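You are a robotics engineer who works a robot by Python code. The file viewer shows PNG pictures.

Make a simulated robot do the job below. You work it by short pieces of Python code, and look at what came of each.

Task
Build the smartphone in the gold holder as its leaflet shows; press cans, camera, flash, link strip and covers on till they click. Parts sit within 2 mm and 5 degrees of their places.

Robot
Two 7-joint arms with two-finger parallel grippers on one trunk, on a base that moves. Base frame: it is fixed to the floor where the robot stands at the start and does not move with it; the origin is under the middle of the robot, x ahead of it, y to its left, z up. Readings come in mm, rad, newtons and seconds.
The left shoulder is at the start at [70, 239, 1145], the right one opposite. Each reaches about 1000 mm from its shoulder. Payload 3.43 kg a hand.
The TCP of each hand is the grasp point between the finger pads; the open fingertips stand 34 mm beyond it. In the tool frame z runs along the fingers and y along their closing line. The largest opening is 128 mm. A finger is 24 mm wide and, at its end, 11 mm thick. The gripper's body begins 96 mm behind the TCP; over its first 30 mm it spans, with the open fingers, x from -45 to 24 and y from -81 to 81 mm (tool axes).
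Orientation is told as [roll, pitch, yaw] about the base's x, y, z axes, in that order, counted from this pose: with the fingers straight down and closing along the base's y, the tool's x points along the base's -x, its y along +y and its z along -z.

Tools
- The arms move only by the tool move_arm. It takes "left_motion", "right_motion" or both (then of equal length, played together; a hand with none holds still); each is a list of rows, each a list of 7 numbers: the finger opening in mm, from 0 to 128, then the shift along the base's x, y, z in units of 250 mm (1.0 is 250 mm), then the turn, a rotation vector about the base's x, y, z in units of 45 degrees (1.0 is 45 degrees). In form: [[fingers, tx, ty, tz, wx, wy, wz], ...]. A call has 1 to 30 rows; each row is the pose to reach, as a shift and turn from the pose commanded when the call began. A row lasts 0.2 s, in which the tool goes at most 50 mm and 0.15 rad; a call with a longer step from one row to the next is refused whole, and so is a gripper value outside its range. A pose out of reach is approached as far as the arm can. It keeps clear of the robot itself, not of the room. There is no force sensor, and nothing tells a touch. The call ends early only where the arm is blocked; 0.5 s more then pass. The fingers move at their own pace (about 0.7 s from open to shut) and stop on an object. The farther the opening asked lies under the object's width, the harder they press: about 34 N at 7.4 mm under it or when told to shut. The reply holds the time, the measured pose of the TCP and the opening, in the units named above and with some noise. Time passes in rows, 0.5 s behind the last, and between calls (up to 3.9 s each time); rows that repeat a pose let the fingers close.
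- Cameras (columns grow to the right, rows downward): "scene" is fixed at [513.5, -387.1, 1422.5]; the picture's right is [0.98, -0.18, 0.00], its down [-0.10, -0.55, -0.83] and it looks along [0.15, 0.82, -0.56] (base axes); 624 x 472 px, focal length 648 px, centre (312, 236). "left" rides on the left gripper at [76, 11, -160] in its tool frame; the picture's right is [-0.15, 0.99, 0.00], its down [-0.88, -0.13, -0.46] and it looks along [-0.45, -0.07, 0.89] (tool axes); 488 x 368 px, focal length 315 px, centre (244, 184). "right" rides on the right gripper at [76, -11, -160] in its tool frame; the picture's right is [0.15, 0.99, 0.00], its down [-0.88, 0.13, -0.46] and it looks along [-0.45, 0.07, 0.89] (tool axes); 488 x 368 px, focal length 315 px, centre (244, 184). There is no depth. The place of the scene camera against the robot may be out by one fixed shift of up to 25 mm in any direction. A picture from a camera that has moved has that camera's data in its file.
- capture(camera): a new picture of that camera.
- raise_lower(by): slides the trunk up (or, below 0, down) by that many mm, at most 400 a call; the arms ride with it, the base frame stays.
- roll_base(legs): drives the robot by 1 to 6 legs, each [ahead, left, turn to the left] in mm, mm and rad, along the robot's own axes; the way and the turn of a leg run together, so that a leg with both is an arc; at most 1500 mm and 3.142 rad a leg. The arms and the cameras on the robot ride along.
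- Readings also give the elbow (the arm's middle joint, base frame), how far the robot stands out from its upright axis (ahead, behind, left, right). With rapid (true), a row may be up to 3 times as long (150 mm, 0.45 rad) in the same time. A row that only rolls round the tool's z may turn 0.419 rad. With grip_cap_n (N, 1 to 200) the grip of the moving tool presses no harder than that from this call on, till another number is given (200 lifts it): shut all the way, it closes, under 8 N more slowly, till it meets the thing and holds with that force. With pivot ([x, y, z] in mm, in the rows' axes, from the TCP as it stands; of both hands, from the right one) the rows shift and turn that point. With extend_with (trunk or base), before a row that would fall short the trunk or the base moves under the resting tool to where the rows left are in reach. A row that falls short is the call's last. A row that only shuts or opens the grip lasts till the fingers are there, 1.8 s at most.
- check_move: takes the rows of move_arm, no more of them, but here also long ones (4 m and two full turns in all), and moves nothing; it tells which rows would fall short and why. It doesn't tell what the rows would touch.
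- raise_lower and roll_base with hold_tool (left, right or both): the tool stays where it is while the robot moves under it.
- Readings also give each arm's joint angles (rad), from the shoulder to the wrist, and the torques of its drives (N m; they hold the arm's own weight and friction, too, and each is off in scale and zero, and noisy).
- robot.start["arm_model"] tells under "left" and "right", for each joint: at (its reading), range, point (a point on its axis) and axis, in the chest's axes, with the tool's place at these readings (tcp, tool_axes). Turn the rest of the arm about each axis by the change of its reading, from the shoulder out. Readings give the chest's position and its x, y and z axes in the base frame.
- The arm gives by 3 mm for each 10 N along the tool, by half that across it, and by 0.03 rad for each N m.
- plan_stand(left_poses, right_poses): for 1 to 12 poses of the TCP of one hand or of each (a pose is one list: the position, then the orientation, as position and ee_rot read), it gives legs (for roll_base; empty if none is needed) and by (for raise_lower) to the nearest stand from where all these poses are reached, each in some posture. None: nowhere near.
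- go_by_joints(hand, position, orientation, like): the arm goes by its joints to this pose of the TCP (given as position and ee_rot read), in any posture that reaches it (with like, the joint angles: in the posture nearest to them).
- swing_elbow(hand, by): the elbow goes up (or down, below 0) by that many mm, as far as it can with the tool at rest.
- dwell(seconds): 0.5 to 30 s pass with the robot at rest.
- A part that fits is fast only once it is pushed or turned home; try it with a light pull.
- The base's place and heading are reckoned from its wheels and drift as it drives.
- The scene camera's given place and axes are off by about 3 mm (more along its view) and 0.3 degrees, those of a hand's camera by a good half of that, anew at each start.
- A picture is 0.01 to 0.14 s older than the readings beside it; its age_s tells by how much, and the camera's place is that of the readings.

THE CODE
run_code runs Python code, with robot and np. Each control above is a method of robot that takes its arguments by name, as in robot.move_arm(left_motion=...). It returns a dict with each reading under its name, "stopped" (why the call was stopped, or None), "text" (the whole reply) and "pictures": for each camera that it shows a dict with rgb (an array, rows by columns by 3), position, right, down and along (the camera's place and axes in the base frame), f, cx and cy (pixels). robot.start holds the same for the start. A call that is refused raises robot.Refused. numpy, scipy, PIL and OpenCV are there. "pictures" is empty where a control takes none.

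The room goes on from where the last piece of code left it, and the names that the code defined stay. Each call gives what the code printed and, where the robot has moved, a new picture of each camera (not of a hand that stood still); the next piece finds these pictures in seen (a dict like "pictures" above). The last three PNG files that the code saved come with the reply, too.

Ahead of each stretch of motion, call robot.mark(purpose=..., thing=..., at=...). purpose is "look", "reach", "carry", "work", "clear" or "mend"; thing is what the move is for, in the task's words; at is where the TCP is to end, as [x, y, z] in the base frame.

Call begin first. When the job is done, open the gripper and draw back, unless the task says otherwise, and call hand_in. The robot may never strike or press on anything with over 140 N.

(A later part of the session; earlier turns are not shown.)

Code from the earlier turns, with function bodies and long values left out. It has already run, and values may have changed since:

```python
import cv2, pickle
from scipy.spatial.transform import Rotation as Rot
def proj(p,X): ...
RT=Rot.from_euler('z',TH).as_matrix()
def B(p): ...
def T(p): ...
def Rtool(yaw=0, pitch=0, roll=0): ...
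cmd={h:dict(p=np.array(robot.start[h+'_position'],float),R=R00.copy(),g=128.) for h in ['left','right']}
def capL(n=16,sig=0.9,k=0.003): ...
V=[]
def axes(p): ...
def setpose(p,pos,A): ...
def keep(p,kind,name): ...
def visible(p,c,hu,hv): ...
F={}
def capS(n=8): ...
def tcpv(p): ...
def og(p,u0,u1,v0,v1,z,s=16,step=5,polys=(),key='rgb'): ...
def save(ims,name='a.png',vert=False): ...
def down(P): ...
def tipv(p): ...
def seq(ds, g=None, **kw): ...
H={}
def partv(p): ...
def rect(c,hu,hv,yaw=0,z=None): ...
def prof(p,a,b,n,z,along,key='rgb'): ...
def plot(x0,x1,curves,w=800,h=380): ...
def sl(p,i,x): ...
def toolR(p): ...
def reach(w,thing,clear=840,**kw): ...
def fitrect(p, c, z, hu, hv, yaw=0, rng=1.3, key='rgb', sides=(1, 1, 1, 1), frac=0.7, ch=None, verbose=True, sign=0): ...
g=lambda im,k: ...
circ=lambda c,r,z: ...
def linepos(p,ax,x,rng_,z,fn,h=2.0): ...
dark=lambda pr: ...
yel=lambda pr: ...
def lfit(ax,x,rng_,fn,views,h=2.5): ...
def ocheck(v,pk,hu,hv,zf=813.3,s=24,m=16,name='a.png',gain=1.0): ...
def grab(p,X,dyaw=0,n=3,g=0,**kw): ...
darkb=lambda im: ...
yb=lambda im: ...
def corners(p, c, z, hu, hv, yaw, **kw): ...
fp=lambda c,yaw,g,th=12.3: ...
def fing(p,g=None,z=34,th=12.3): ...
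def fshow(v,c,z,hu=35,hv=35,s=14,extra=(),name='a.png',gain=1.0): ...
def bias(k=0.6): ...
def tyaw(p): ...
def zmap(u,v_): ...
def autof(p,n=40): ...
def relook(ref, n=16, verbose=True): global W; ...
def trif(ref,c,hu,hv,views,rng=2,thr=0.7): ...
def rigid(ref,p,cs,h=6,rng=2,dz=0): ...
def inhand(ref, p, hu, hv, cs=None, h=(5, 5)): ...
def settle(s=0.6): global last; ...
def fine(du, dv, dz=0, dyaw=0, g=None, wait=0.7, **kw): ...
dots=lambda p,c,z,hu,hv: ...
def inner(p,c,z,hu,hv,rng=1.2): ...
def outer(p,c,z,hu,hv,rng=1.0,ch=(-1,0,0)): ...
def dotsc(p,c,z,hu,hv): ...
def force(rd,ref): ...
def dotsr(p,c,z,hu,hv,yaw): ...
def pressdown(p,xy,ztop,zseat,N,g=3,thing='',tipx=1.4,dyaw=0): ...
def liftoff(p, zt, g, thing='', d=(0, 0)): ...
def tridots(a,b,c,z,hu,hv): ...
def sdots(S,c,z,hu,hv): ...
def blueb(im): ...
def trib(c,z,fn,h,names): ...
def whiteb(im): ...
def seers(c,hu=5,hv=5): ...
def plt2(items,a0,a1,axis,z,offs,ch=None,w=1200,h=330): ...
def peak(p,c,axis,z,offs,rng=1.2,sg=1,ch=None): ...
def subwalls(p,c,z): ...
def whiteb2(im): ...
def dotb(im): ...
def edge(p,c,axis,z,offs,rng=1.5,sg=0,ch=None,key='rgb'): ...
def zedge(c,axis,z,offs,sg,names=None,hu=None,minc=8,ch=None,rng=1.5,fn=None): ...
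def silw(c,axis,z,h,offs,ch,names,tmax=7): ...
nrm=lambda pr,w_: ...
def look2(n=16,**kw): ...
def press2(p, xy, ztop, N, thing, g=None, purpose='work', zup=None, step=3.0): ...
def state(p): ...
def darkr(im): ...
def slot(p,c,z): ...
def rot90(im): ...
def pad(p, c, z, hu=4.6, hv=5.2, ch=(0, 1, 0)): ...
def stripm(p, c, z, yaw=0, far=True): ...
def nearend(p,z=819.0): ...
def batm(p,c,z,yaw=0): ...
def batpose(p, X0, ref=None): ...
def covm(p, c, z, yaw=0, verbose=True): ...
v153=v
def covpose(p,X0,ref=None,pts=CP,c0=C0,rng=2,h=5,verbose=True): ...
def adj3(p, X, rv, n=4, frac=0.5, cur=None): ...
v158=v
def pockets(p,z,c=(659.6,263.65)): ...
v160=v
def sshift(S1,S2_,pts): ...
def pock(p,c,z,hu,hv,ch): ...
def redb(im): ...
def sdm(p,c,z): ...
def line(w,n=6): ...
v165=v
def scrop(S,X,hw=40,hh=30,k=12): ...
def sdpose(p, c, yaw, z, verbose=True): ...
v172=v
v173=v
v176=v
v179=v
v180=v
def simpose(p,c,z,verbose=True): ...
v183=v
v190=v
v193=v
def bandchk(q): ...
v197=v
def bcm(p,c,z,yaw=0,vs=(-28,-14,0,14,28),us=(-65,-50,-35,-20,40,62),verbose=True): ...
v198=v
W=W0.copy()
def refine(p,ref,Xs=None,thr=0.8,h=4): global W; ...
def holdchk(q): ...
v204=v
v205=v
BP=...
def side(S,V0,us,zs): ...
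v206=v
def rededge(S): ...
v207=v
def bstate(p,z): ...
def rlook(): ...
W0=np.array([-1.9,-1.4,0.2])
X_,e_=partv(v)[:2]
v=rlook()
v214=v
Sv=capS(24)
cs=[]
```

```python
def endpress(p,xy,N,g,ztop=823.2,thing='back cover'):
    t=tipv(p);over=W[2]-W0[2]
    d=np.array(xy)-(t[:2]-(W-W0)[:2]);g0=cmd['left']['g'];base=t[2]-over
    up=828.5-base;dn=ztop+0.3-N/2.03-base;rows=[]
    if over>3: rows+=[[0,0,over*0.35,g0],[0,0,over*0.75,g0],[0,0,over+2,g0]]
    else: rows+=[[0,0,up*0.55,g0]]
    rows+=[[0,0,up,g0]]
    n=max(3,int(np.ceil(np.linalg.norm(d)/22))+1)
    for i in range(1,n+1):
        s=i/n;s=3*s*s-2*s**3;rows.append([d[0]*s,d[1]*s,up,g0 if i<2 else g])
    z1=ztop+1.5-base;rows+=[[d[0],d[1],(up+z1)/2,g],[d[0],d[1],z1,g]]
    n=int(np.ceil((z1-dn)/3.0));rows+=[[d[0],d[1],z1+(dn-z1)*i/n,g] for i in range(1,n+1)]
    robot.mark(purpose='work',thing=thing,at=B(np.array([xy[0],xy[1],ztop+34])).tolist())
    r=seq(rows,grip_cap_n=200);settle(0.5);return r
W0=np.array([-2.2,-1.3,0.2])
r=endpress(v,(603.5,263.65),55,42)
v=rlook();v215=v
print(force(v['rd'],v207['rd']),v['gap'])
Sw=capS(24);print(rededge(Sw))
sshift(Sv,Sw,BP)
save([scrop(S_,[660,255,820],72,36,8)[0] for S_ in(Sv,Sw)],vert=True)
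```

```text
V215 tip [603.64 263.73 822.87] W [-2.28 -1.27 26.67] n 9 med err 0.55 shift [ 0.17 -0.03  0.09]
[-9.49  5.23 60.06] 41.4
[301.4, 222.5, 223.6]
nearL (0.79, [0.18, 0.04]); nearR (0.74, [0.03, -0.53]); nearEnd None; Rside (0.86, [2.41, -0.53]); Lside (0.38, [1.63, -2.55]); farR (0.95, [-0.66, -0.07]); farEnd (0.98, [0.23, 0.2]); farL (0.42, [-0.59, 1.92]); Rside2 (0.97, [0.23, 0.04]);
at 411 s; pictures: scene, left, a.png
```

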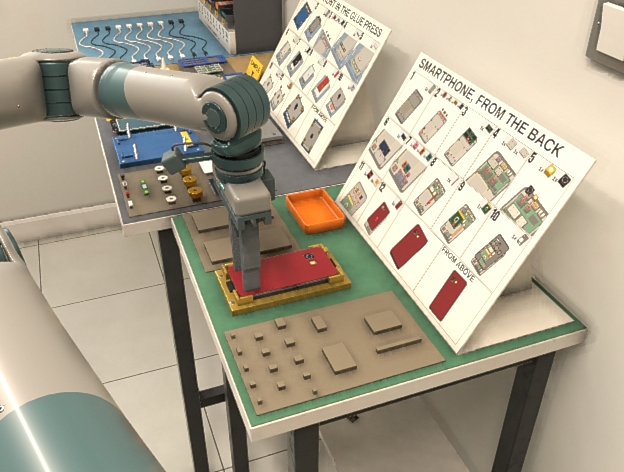

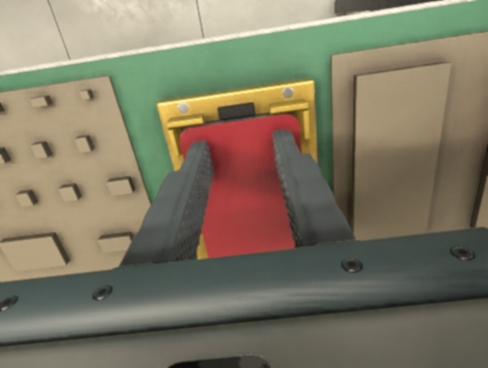

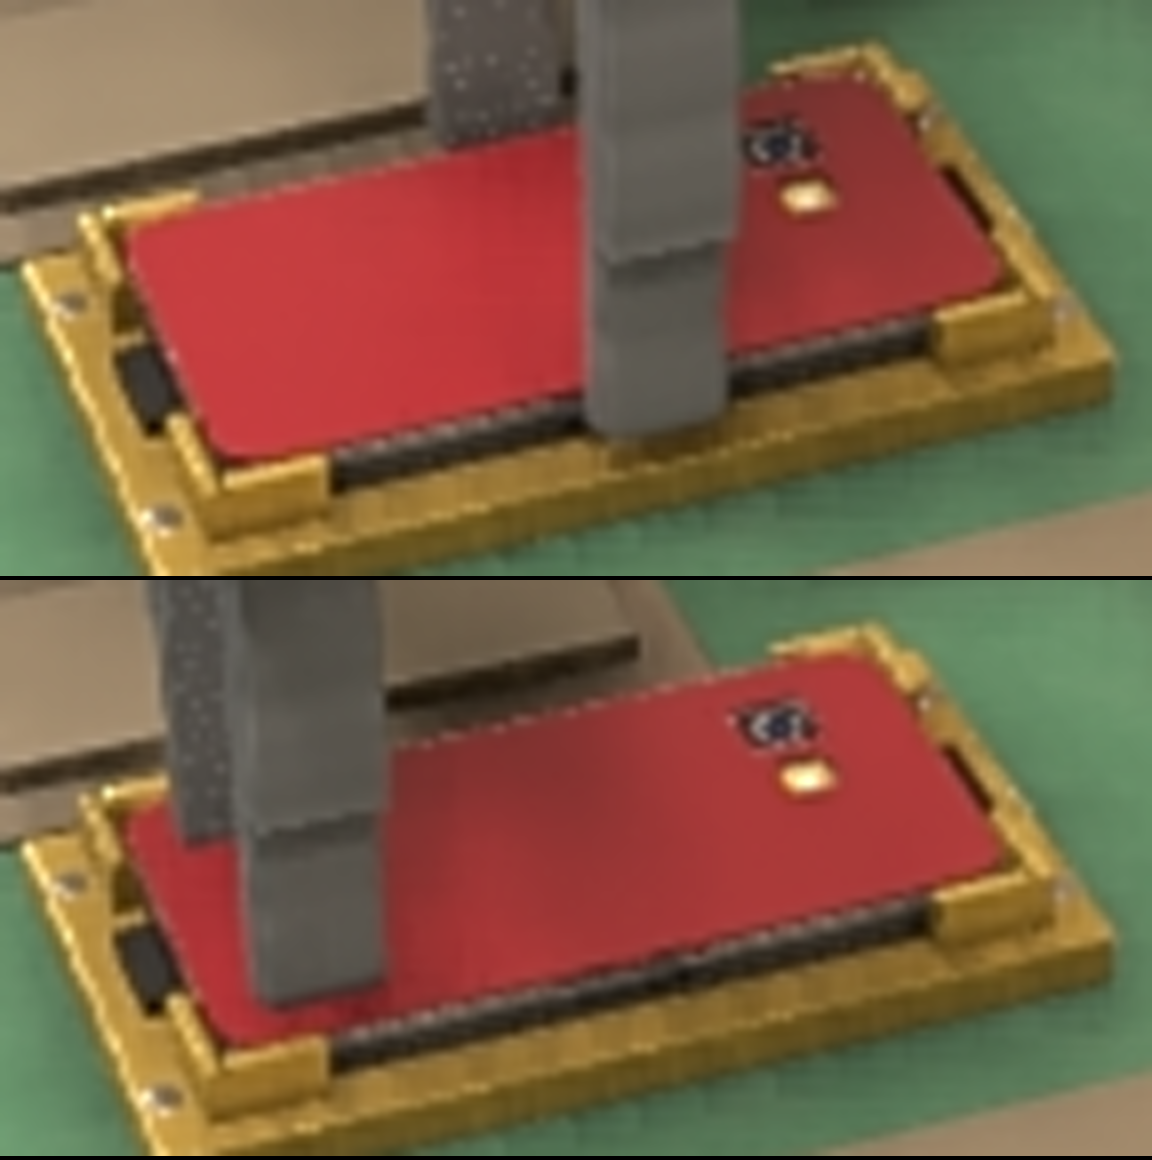

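```python
def redline(S,us=(596,612,628,644,660,676,692,708)):
    out=[]
    for V0 in(302.7,224.7):
        row=[]
        for u in us:
            a=np.array([u,V0]);pr=prof(S,a-[0,5],a+[0,5],101,823,[[d,0] for d in np.linspace(-8,8,24)])
            y=pr[:,0]-pr[:,1];y=(y-y.min())/(y.max()-y.min());x=np.linspace(-5,5,101);row.append(V0+x[np.argmin(abs(y-0.5))])
        out.append(row)
    return np.array(out)
print(redline(Sv).round(1));print((redline(Sw)-redline(Sv)).round(1))
r=endpress(v,(716,263.65),55,54)
v=rlook();v216=v
print(force(v['rd'],v207['rd']),v['gap'])
Sx=capS(24);print((redline(Sx)-redline(Sv)).round(1))
save([scrop(S_,[660,255,820],72,36,8)[0] for S_ in(Sv,Sx)],vert=True)
```

```text
[[302.6 302.7 302.7 302.8 303.  303.7 303.5 302.2]
 [224.3 223.8 223.8 224.1 227.  223.  223.7 223.9]]
[[-0.4 -3.3 -2.5 -0.8 -0.5 -1.2 -0.9  0.6]
 [-1.2 -1.3 -0.9 -1.2 -4.   0.3 -0.1  0. ]]
V216 tip [715.04 262.83 822.23] W [-3.02 -2.05 26.03] n 4 med err 0.50 shift [-0.47  0.2   0.26]
[-6.75  5.23 49.59] 54.3
[[ 0.  -0.1 -0.1 -0.4 -0.6 -1.4 -1.3  0.2]
 [ 0.1 -0.2 -0.3 -0.7 -3.7  0.3 -0.3 -2.1]]
at 417 s; pictures: scene, left, a.png
```

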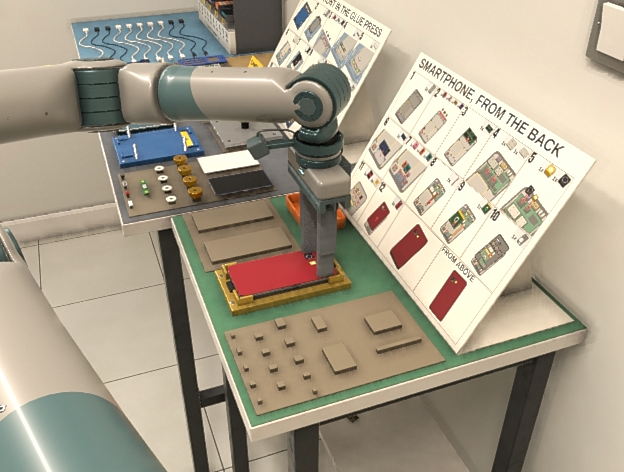

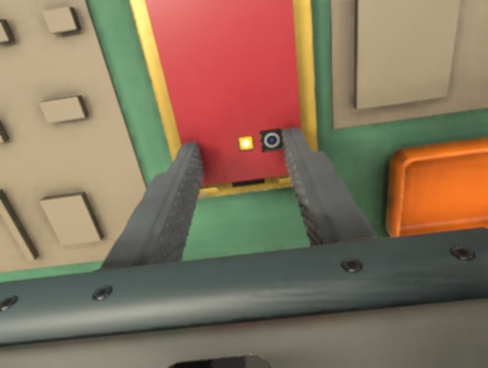

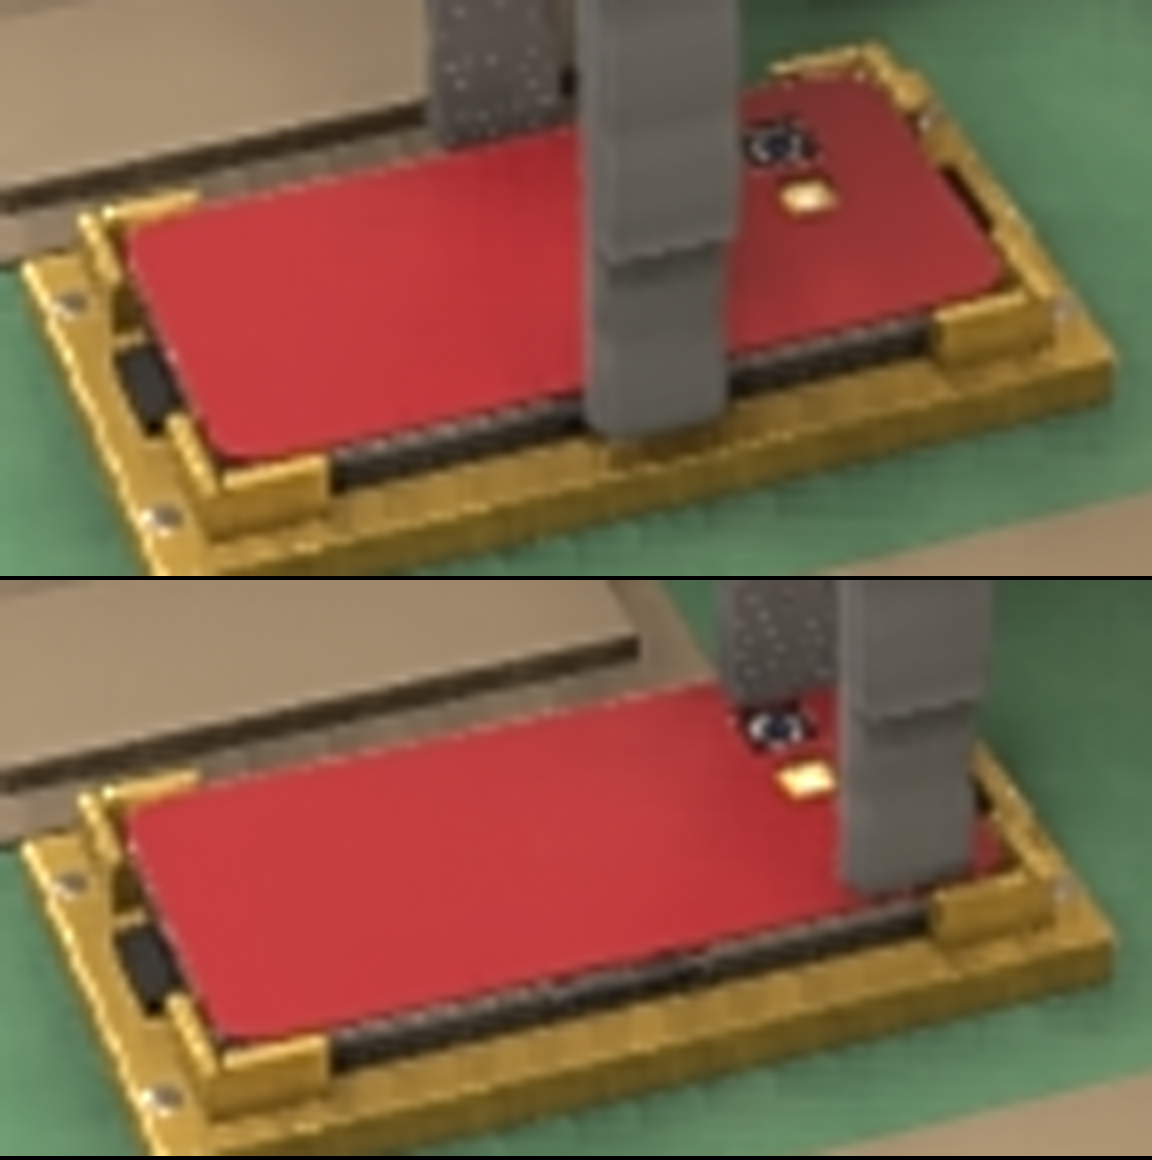

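```python
p=capL(40);keep(p,'L','V%d'%p['id']);setpose(p,v216['position'],axes(v216));p['d']=v216['d'];v217=p
print(T(p['position']))
save([og(p,697,724,256,296,822.3,26),og(v176,697,724,256,296,821.8,26)],vert=True)
cs=[]
for q,z in((p,822.3),(v176,821.8)):
    pr=prof(q,(699,0),(722,0),93,z,[[0,283.5+d] for d in (-5.5,-5,5,5.5)]);cs.append(plot(699,722,[(pr[:,0],'R cam corners '+q['name']),(pr[:,1],'G'),(pr[:,2],'B')],w=760,h=240))
    pr=prof(q,(699,0),(722,0),93,z,[[0,283.5+d] for d in (-.5,0,.5)]);cs.append(plot(699,722,[(pr[:,0],'R cam mid '+q['name']),(pr[:,1],'G'),(pr[:,2],'B')],w=760,h=240))
    pr=prof(q,(699,0),(722,0),93,z,[[0,266.55+d] for d in (-3,-2.5,2.5,3)]);cs.append(plot(699,722,[(pr[:,0],'R flash '+q['name']),(pr[:,1],'G'),(pr[:,2],'B')],w=760,h=240))
save([np.vstack(cs[:3]),np.vstack(cs[3:])],name='b.png')
```

```text
[ 640.1   275.2  1016.22]
at 417 s; pictures: a.png, b.png
```

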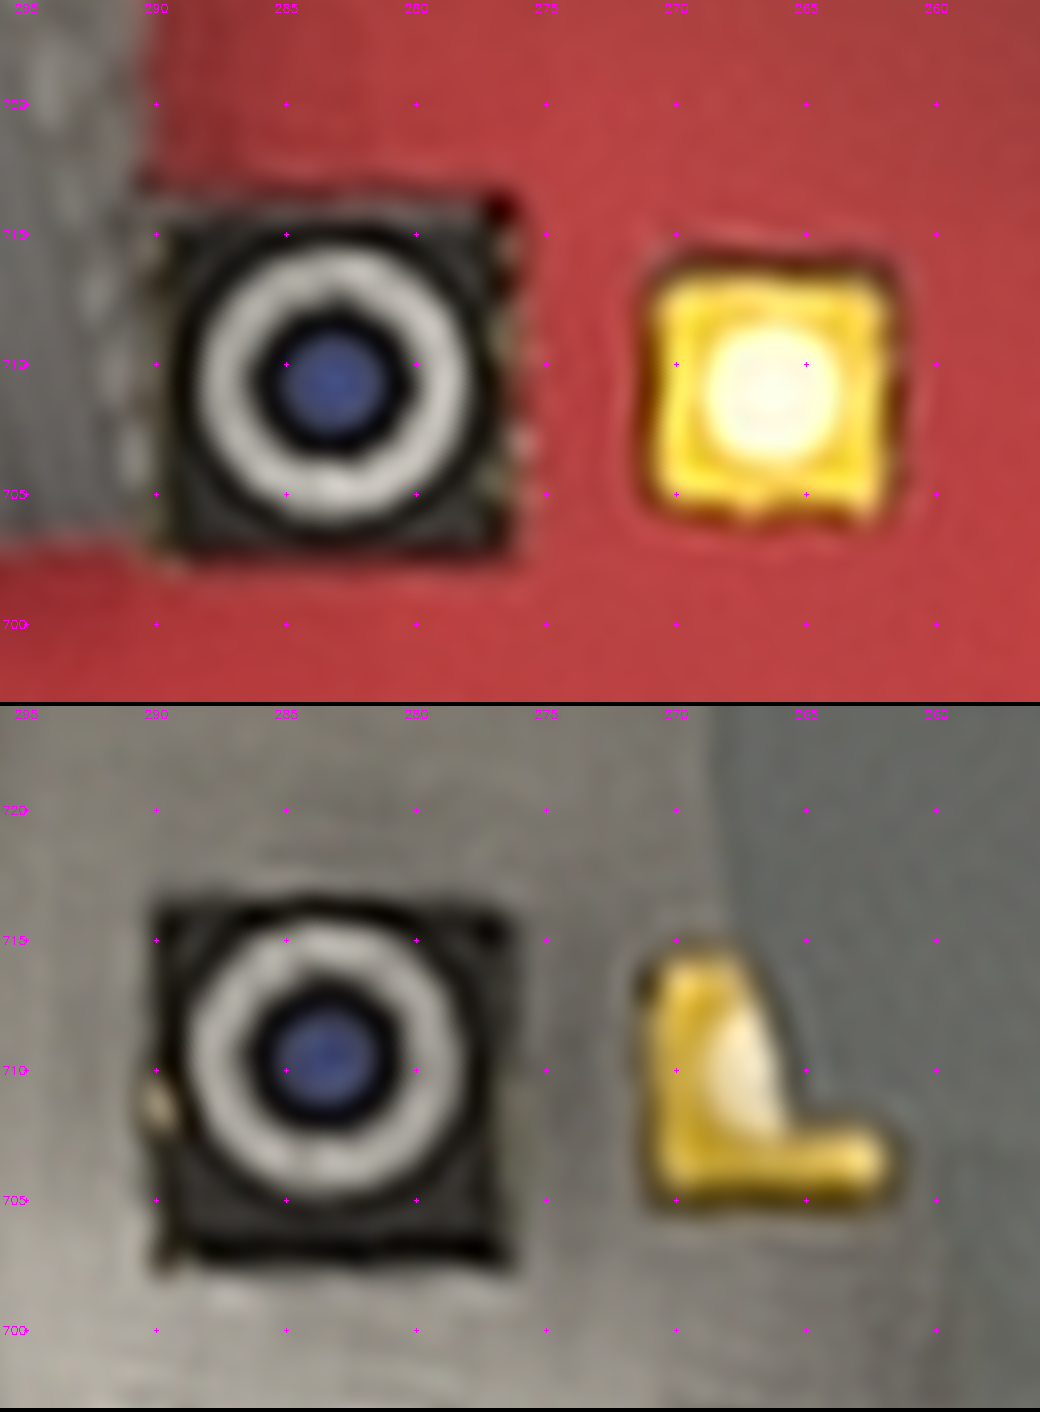

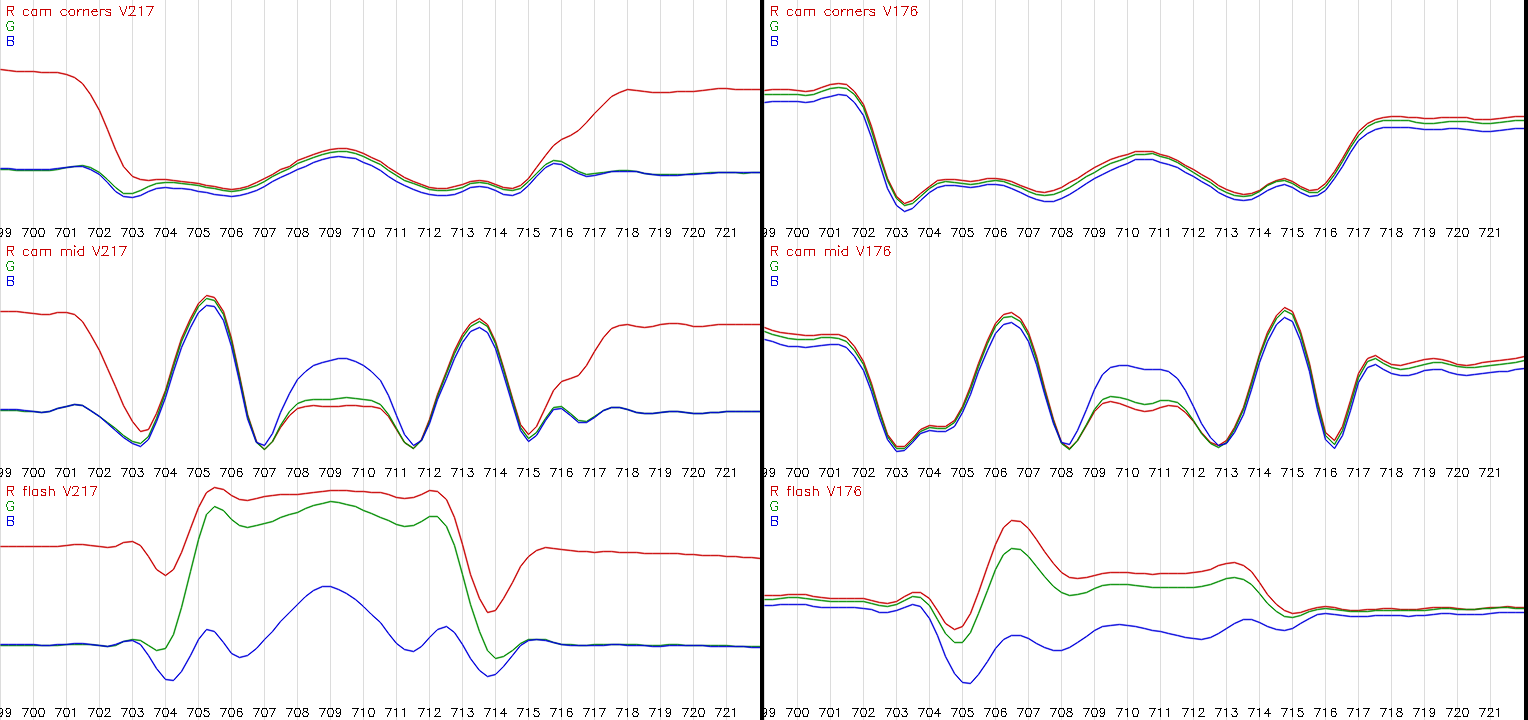

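```python
def topz(S,u,hw=7,fr=0.3):
    zs=np.arange(829,814,-0.05);y=side(S,224.75,np.arange(u-hw,u+hw,0.4),zs)
    R=y[:,0];top=R[:30].mean();bot=R[-30:].mean();out=[]
    for f in(0.25,):
        th=top-f*(top-bot);i=np.argmax(R<th);out.append(zs[i])
    return out[0]
def leftz(S,u,hw=7):
    zs=np.arange(829,817,-0.05);y=side(S,302.7,np.arange(u-hw,u+hw,0.4),zs);G=y[:,1]
    a=G[20:50].mean();b=G[-40:].mean();i=np.argmax(G[50:]<(a+b)/2)+50;return zs[i]
us=[608,620,632,644,656,668,680,692,704,712]
print('U      ',us)
for n in('Sb','Sr','Sv','Sp','Sq','Sw','Sx'): print(n,'R',np.round([topz(globals()[n],u) for u in us],2))
for n in('Sb','Sr','Sv','Sp','Sq','Sw','Sx'): print(n,'L',np.round([leftz(globals()[n],u) for u in us],2))
for q in(v204,v205,v206,v207,v214,v215,v216): print(q['name'],tipv(q).round(2),'read-vis',(T(q['tcp'])-tcpv(q)).round(2),'read z %.2f'%(q['tcp'][2]-34),'rot',np.degrees(T(Rot.from_matrix(toolR(q)@Rtool(0).T).as_rotvec())).round(2),list(q['obs']))
```

```text
U       [608, 620, 632, 644, 656, 668, 680, 692, 704, 712]
Sb R [823.2  823.2  823.2  823.2  822.7  829.   823.45 823.4  823.4  823.45]
Sr R [823.25 823.2  823.2  823.25 823.4  815.7  823.45 823.4  823.4  823.45]
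Sv R [823.25 823.2  823.2  823.2  823.25 829.   823.4  823.35 823.4  823.45]
Sp R [822.95 822.95 822.9  822.6  822.   822.25 822.9  823.05 823.15 823.25]
Sq R [822.9  822.9  822.8  822.55 822.15 822.3  822.85 823.   823.15 823.25]
Sw R [817.45 821.75 822.5  822.25 822.3  822.6  822.95 823.1  823.35 823.5 ]
Sx R [823.1  822.95 822.95 822.8  822.65 822.6  822.75 822.65 818.4  823.25]
Sb L [821.7  821.7  821.9  821.75 823.3  821.65 821.7  823.4  822.   823.1 ]
Sr L [821.65 821.65 821.75 821.4  826.25 826.2  825.6  826.5  826.35 824.95]
Sv L [821.75 821.6  821.8  821.7  825.65 824.9  821.75 826.5  825.85 824.8 ]
Sp L [821.5  821.6  821.55 821.8  821.7  826.15 826.5  824.05 821.5  821.8 ]
Sq L [821.4  821.7  821.55 821.75 821.55 826.5  826.5  823.65 821.5  821.8 ]
Sw L [824.   819.4  820.5  820.4  826.5  819.45 820.35 821.65 822.   822.5 ]
Sx L [821.65 821.7  821.55 821.85 821.55 821.65 821.4  821.5  821.8  821.5 ]
V204 [659.69 262.09 819.26] read-vis [2.59 1.01 0.44] read z 819.70 rot [ 0.34  0.21 -0.03] ['st_canL', 'st_canS']
V205 [660.09 263.4  823.49] read-vis [ 2.41  0.45 -0.69] read z 822.80 rot [ 0.23 -0.25 -0.  ] ['st_canL', 'st_canS']
V206 [660.08 263.38 823.35] read-vis [ 2.47  0.47 -0.65] read z 822.70 rot [ 0.24 -0.34  0.02] ['st_canL', 'st_canS']
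V208 [659.99 264.09 820.31] read-vis [ 2.92  0.2  -0.11] read z 820.20 rot [ 0.19  0.39 -0.06] ['st_canL', 'st_canS']
V214 [661.11 263.88 819.68] read-vis [1.19 0.58 0.62] read z 820.30 rot [ 0.07  0.12 -0.04] ['st_canL', 'st_canS']
V215 [603.64 263.73 822.87] read-vis [1.76 0.39 1.93] read z 824.80 rot [ 0.16 -0.25  0.22] ['matNL', 'holdNL', 'st_canL', 'st_canS', 'clampN']
V216 [715.04 262.83 822.23] read-vis [2.53 0.84 1.17] read z 823.40 rot [ 0.04 -0.02 -0.08] ['st_canL']
at 417 s; pictures: none, as the robot has not moved
```

```python
W0=np.array([-2.2,-1.3,0.2])
def hoverto(p,xy,g,z=827.5,purpose='work',thing='back cover'):
    t=tipv(p);over=W[2]-W0[2]
    d=np.array(xy)-(t[:2]-(W-W0)[:2]);g0=cmd['left']['g'];base=t[2]-over;up=z-base;rows=[]
    if over>3: rows+=[[0,0,over*0.35,g0],[0,0,over*0.75,g0],[0,0,over+2,g0]]
    else: rows+=[[0,0,up*0.55,g0]]
    rows+=[[0,0,up,g0]]
    n=max(3,int(np.ceil(np.linalg.norm(d)/22))+1)
    for i in range(1,n+1):
        s=i/n;s=3*s*s-2*s**3;rows.append([d[0]*s,d[1]*s,up,g0 if i<2 else g])
    robot.mark(purpose=purpose,thing=thing,at=B(np.array([xy[0],xy[1],z+34])).tolist())
    r=seq(rows,grip_cap_n=200);settle(0.5);return r
r=hoverto(v216,(640,263.65),42,z=828)
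v=rlook();v218=v
Sy=capS(32)
print('U      ',us)
for n in('Sv','Sx','Sy'): print(n,'R',np.round([topz(globals()[n],u) for u in us],2))
for n in('Sv','Sx','Sy'): print(n,'L',np.round([leftz(globals()[n],u) for u in us],2))
print(redline(Sv).round(1));print(redline(Sy).round(1))
save([scrop(S_,[660,255,820],72,36,8)[0] for S_ in(Sv,Sy)],vert=True)
```

```text
V218 tip [639.42 265.05 828.86] W [-2.62 -0.04  1.05] n 15 med err 0.15 shift [ 0.14 -0.12  0.01]
U       [608, 620, 632, 644, 656, 668, 680, 692, 704, 712]
Sv R [823.25 823.2  823.2  823.2  823.25 829.   823.4  823.35 823.4  823.45]
Sx R [823.1  822.95 822.95 822.8  822.65 822.6  822.75 822.65 818.4  823.25]
Sy R [823.2  822.9  819.25 819.25 822.7  822.75 823.2  823.2  823.35 823.45]
Sv L [821.75 821.6  821.8  821.7  825.65 824.9  821.75 826.5  825.85 824.8 ]
Sx L [821.65 821.7  821.55 821.85 821.55 821.65 821.4  821.5  821.8  821.5 ]
Sy L [821.6  821.8  820.85 818.95 826.5  826.5  820.75 820.65 821.3  822.5 ]
[[302.6 302.7 302.7 302.8 303.  303.7 303.5 302.2]
 [224.3 223.8 223.8 224.1 227.  223.  223.7 223.9]]
[[302.6 302.8 302.7 298.3 301.4 302.2 302.8 302.8]
 [224.3 223.7 223.5 223.1 223.2 223.6 223.7 223.8]]
at 419 s; pictures: scene, left, a.png
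```

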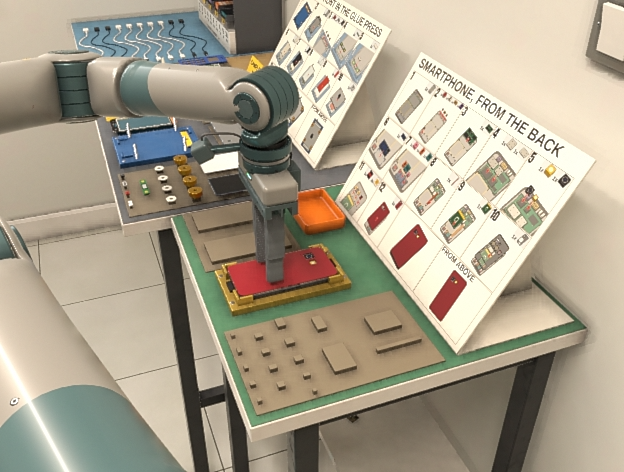

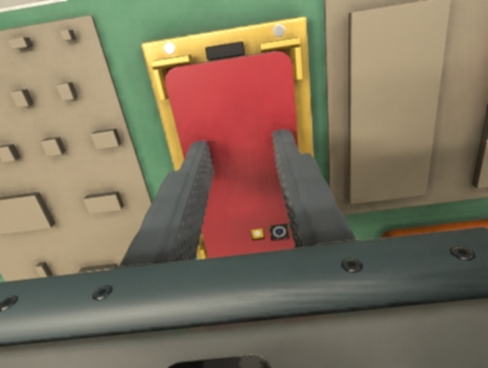

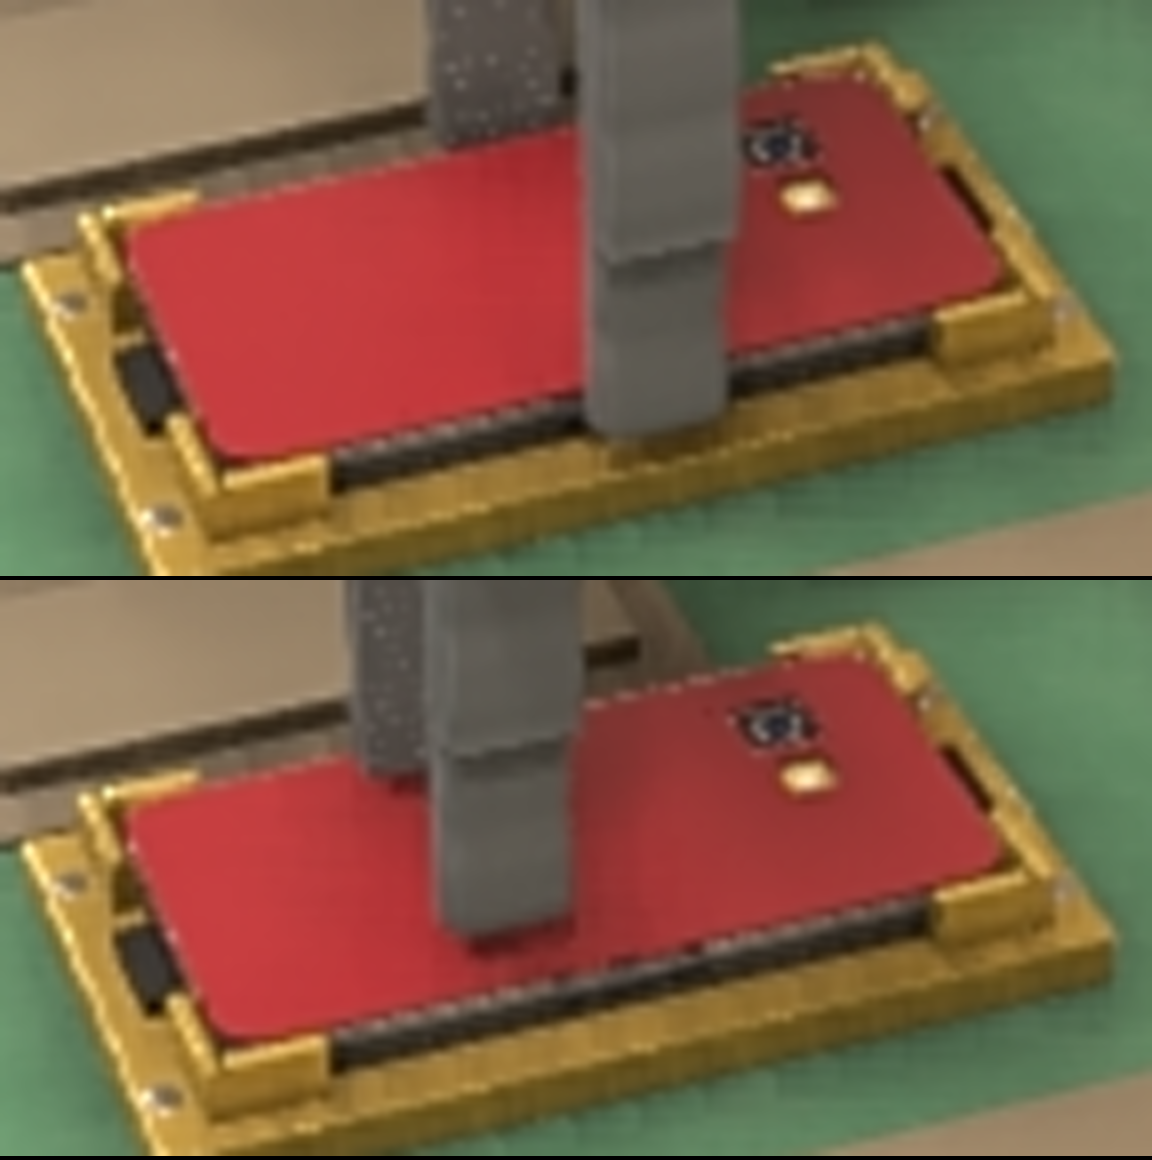

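```python
for q in(v160,v176,v179,v183,v193,v197,v198,v172,v173,v180,v190,v165,v153,v158): print(q['name'],T(q['position']).round(1))
save([og(v197,670,745,250,320,821,12),og(v176,670,745,250,320,821,12)])
save([og(v173,640,745,205,300,821,9),og(v190,570,650,205,285,821,9)],name='b.png')
```

```text
V160 [ 585.6  273.8 1020.3]
V176 [ 624.6  254.2 1021. ]
V179 [ 625.3  254.6 1017.3]
V183 [ 614.   297.5 1021.6]
V193 [ 613.2  276.7 1019.4]
V197 [ 560.9  479.4 1017.2]
V198 [ 561.   479.3 1001.9]
V172 [ 608.   108.  1005.7]
V173 [607.  109.  996.2]
V180 [ 513.4  166.7 1007.7]
V190 [ 513.1  132.8 1008.9]
V165 [ 549.8  220.5 1002.9]
V153 [ 560.1  383.5 1011.5]
V158 [ 584.4  274.  1011.9]
at 419 s; pictures: a.png, b.png
```

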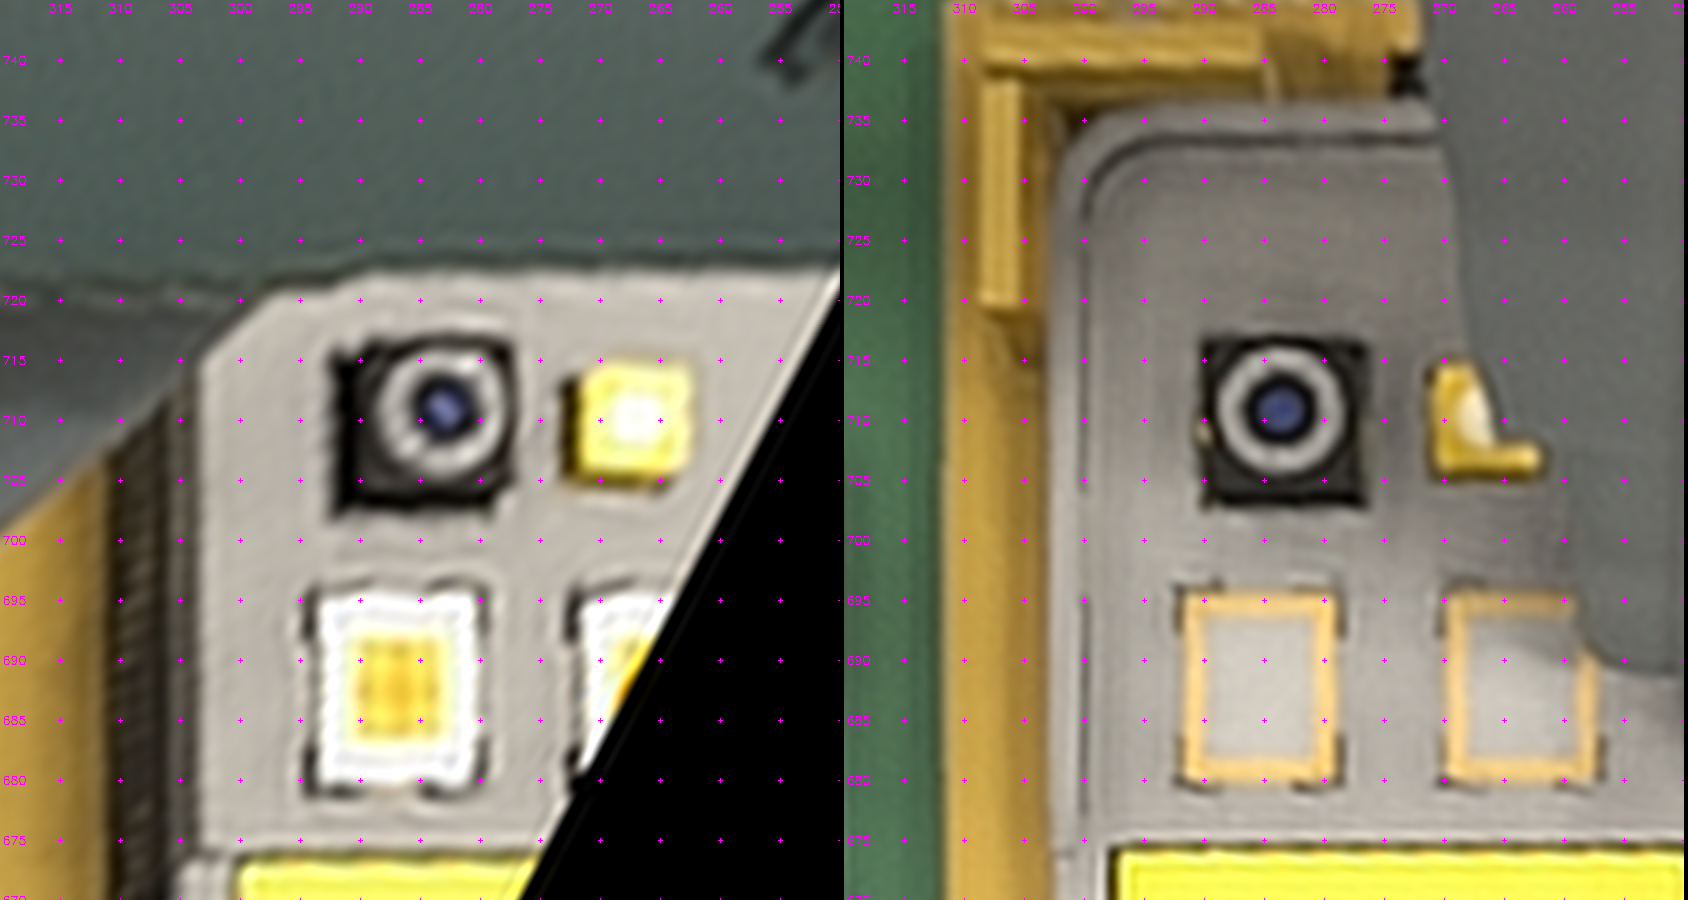

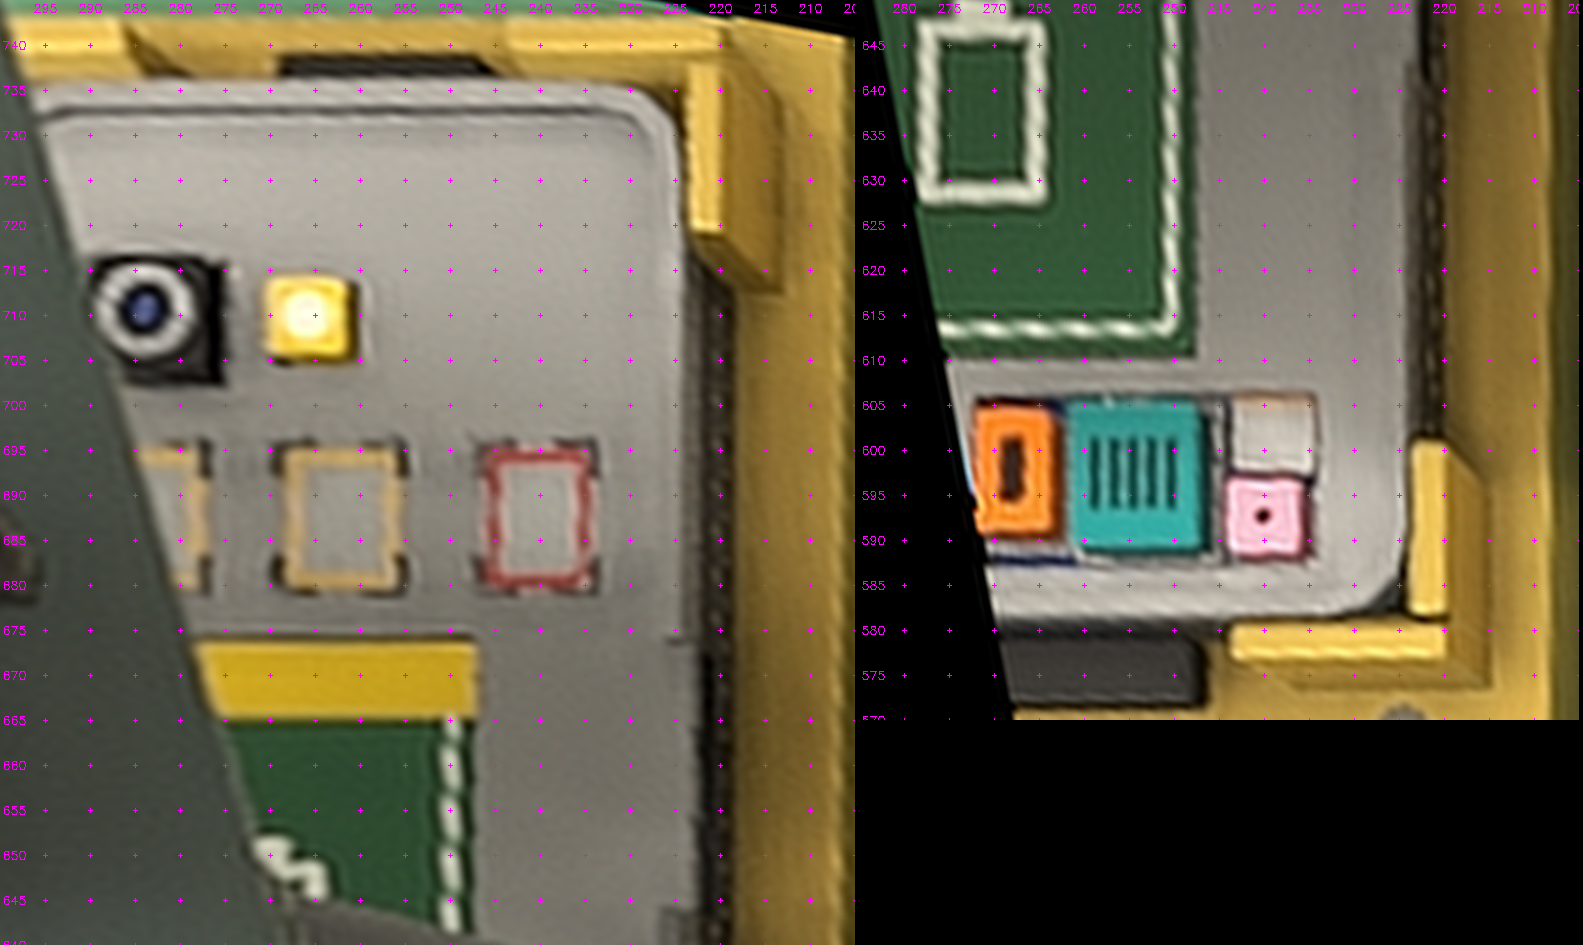

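```python
for k in F:
    if k.startswith(('b_','mb','p_','pk_')): print(k,F[k]['X'].round(2),end=' | ')
print()
VN={p.get('name'):p for p in V}
for n in('V91','V92','V95','V96','V97','V98','V105','V107','V108','V111','V112','V131','V135','V142','V144','V147','V152'): print(n,T(VN[n]['position']).round(1),tipv(VN[n]).round(1),round(VN[n]['gap'],1))
save([og(VN[n],695,728,255,298,816,12) for n in('V91','V98','V112')])
save([og(VN[n],695,728,255,298,816,12) for n in('V96','V108','V144')],name='b.png')
```

```text
mbchip [684.03  60.87 811.77] | mbcan [662.76  97.19 812.4 ] | mbcam [685.62  99.7  812.45] | pk_motor [598.44 288.92 813.54] | pk_sub1 [606.8  271.27 814.02] | pk_sub2 [606.92 237.46 813.73] | pk_sub3 [591.04 271.39 813.76] | pk_bat [613.74 251.51 813.74] | pk_bat2 [674.3  250.51 813.76] | pk_bat3 [614.04 295.57 812.43] | pk_bat4 [675.44 294.21 813.17] | pk_purple [728.93 283.45 813.95] | pk_ear [728.97 263.18 814.06] | pk_white [728.71 243.38 814.9 ] | pk_mb1 [719.27 294.83 813.97] | pk_mb2 [719.52 232.25 813.36] | pk_purple2 [728.14 283.77 813.81] | mbc_R [677.67 230.39 813.25] | mbc_L [677.68 295.72 813.26] | b_chip [709.6 244.6 815.4] | b_conn [681.82 240.11 816.  ] | b_cam [710.73 283.78 816.  ] | b_fl [710.73 266.53 816.  ] | p_purple [728.  283.7 817.4] | p_white [728.   243.75 817.4 ] | 
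V91 [ 636.4  280.8 1021.4] [711.  267.5 827.3] 18.7
V92 [ 511.9   70.5 1014.4] [586.5  57.5 820.3] 18.7
V95 [ 634.8  296.4 1016.8] [709.9 283.5 822.9] 12.2
V96 [ 634.9  296.7 1016.4] [709.6 283.6 822.4] 16.5
V97 [ 634.7  296.6 1016.1] [710.  283.4 822.3] 2.9
V98 [ 636.4  296.9 1021.9] [710.9 283.4 827.8] 25.5
V105 [ 698.6  209.5 1020.9] [710.7 284.6 826.9] 2.5
V107 [ 698.5  207.2 1021. ] [710.7 282.2 827.1] 2.5
V108 [ 697.2  209.5 1015.2] [709.5 284.6 821.2] 18.7
V111 [ 698.7  209.6 1014.2] [710.5 284.3 820.1] 12.7
V112 [ 631.3  189.1 1016.8] [642.8 263.7 822.7] 26.3
V131 [ 549.2  105.8 1014. ] [623.6  93.6 819.7] 19.6
V135 [ 524.6  267.8 1019.9] [598.3 255.2 825.5] 17.2
V142 [ 569.2  254.9 1019.5] [643.1 241.8 825.1] 56.2
V144 [ 567.4  252.7 1018.3] [641.3 240.2 823.9] 55.7
V147 [ 570.1  285.6 1020.9] [643.9 272.8 826.6] 47.3
V152 [ 569.7  285.3 1013.4] [645.  272.6 819.5] 53.9
at 419 s; pictures: a.png, b.png
```

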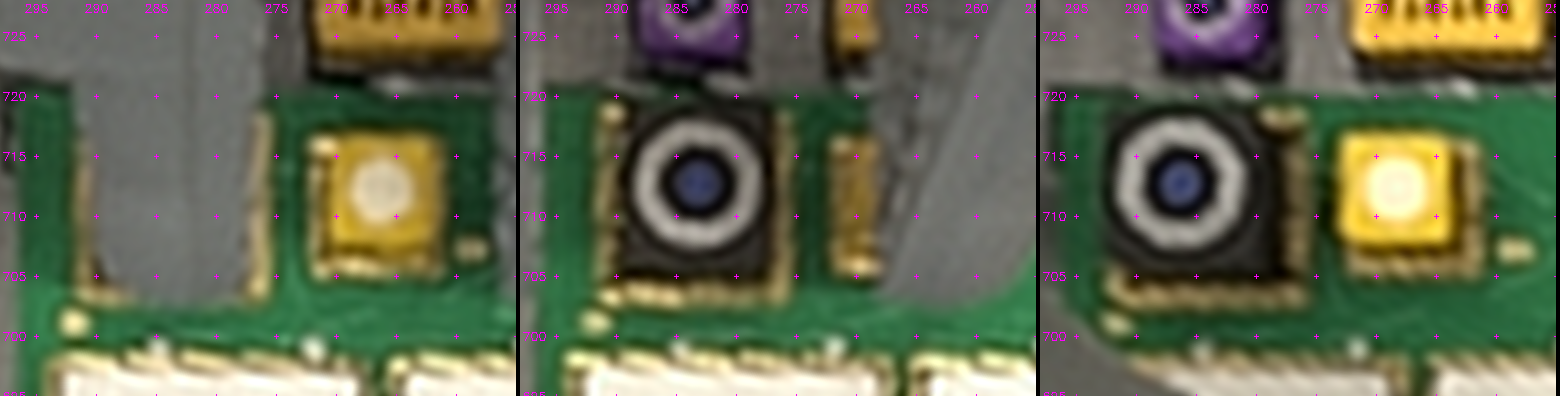

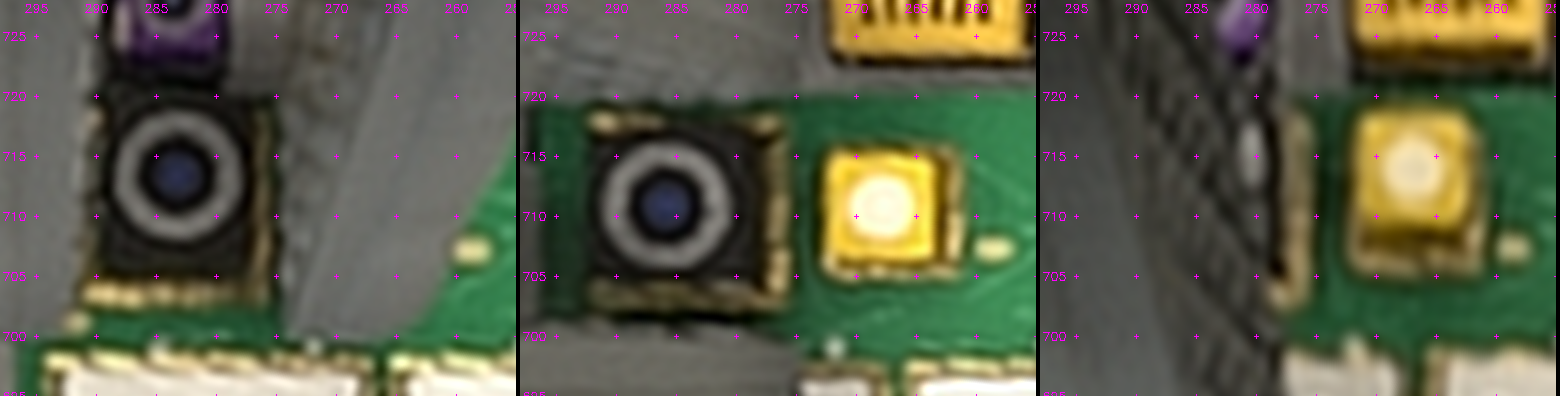

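```python
def sideim(p,V0,u0,u1,z0,z1,s=12):
    us_=np.arange(u0,u1,1/s);zs=np.arange(z1,z0,-1/s)
    X=np.stack(np.broadcast_arrays(us_[None,:],V0,zs[:,None]),-1)@RT.T
    uv=(proj(p,X)-0.5).astype(np.float32)
    im=np.clip(cv2.remap(p['rgb'].astype(np.float32),uv[...,0],uv[...,1],cv2.INTER_LANCZOS4),0,255)
    im=(255*(im/255)**0.6).astype(np.uint8).copy()
    for z in range(int(z0)+1,int(z1)):
        r=int((z1-z)*s);cv2.line(im,(0,r),(12 if z%2 else 25,r),(255,0,255),1)
        if z%2==0: cv2.putText(im,str(z),(28,r+4),0,0.4,(255,0,255),1)
    cv2.putText(im,p.get('name','S'),(80,14),0,0.5,(255,255,0),1)
    return im
for p in V:
    if 'name' in p:
        c=T(p['position'])
        if c[1]<150 and abs(tyaw(p))<120 and visible(p,np.array([690,224.8,816]),8,3): print(p['name'],c.round(0),end='; ')
print()
for p in V:
    if 'name' in p:
        c=T(p['position'])
        if c[1]<170 and visible(p,np.array([615,224.8,816]),8,3): print(p['name'],c.round(0),end='; ')
save([sideim(VN[n],224.8,595,645,806,826,14) for n in('V131','V76','V180','V190')],vert=True)
save([sideim(VN[n],224.8,665,725,806,826,14) for n in('V99','V100','V172','V173')],vert=True,name='b.png')
```

```text
V32 [ 642.  106. 1013.]; V33 [ 642.  108. 1004.]; V34 [642. 106. 999.]; V42 [ 598.   93. 1013.]; V43 [ 599.   92. 1004.]; V60 [ 549.  140. 1010.]; V61 [ 549.  140. 1005.]; V99 [ 662.   76. 1013.]; V125 [ 549.   75. 1014.]; V131 [ 549.  106. 1014.]; V132 [ 550.  105. 1008.]; V172 [ 608.  108. 1006.]; V173 [607. 109. 996.]; V174 [607. 109. 996.]; V175 [ 606.  108. 1006.]; 
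V4 [ 478.   85. 1023.]; V20 [ 476.  117. 1012.]; V21 [ 475.  117. 1012.]; V22 [ 474.  114. 1006.]; V23 [ 473.  116. 1006.]; V32 [ 642.  106. 1013.]; V33 [ 642.  108. 1004.]; V34 [642. 106. 999.]; V59 [ 549.  140. 1010.]; V60 [ 549.  140. 1010.]; V61 [ 549.  140. 1005.]; V131 [ 549.  106. 1014.]; V132 [ 550.  105. 1008.]; V161 [ 513.  100. 1010.]; V162 [ 513.  101. 1005.]; V163 [ 514.   99. 1021.]; V180 [ 513.  167. 1008.]; V181 [ 513.  167. 1003.]; V182 [ 513.  167. 1002.]; V190 [ 513.  133. 1009.]; V191 [ 513.  135. 1002.]; V192 [ 514.  135. 1002.];
at 419 s; pictures: a.png, b.png
```

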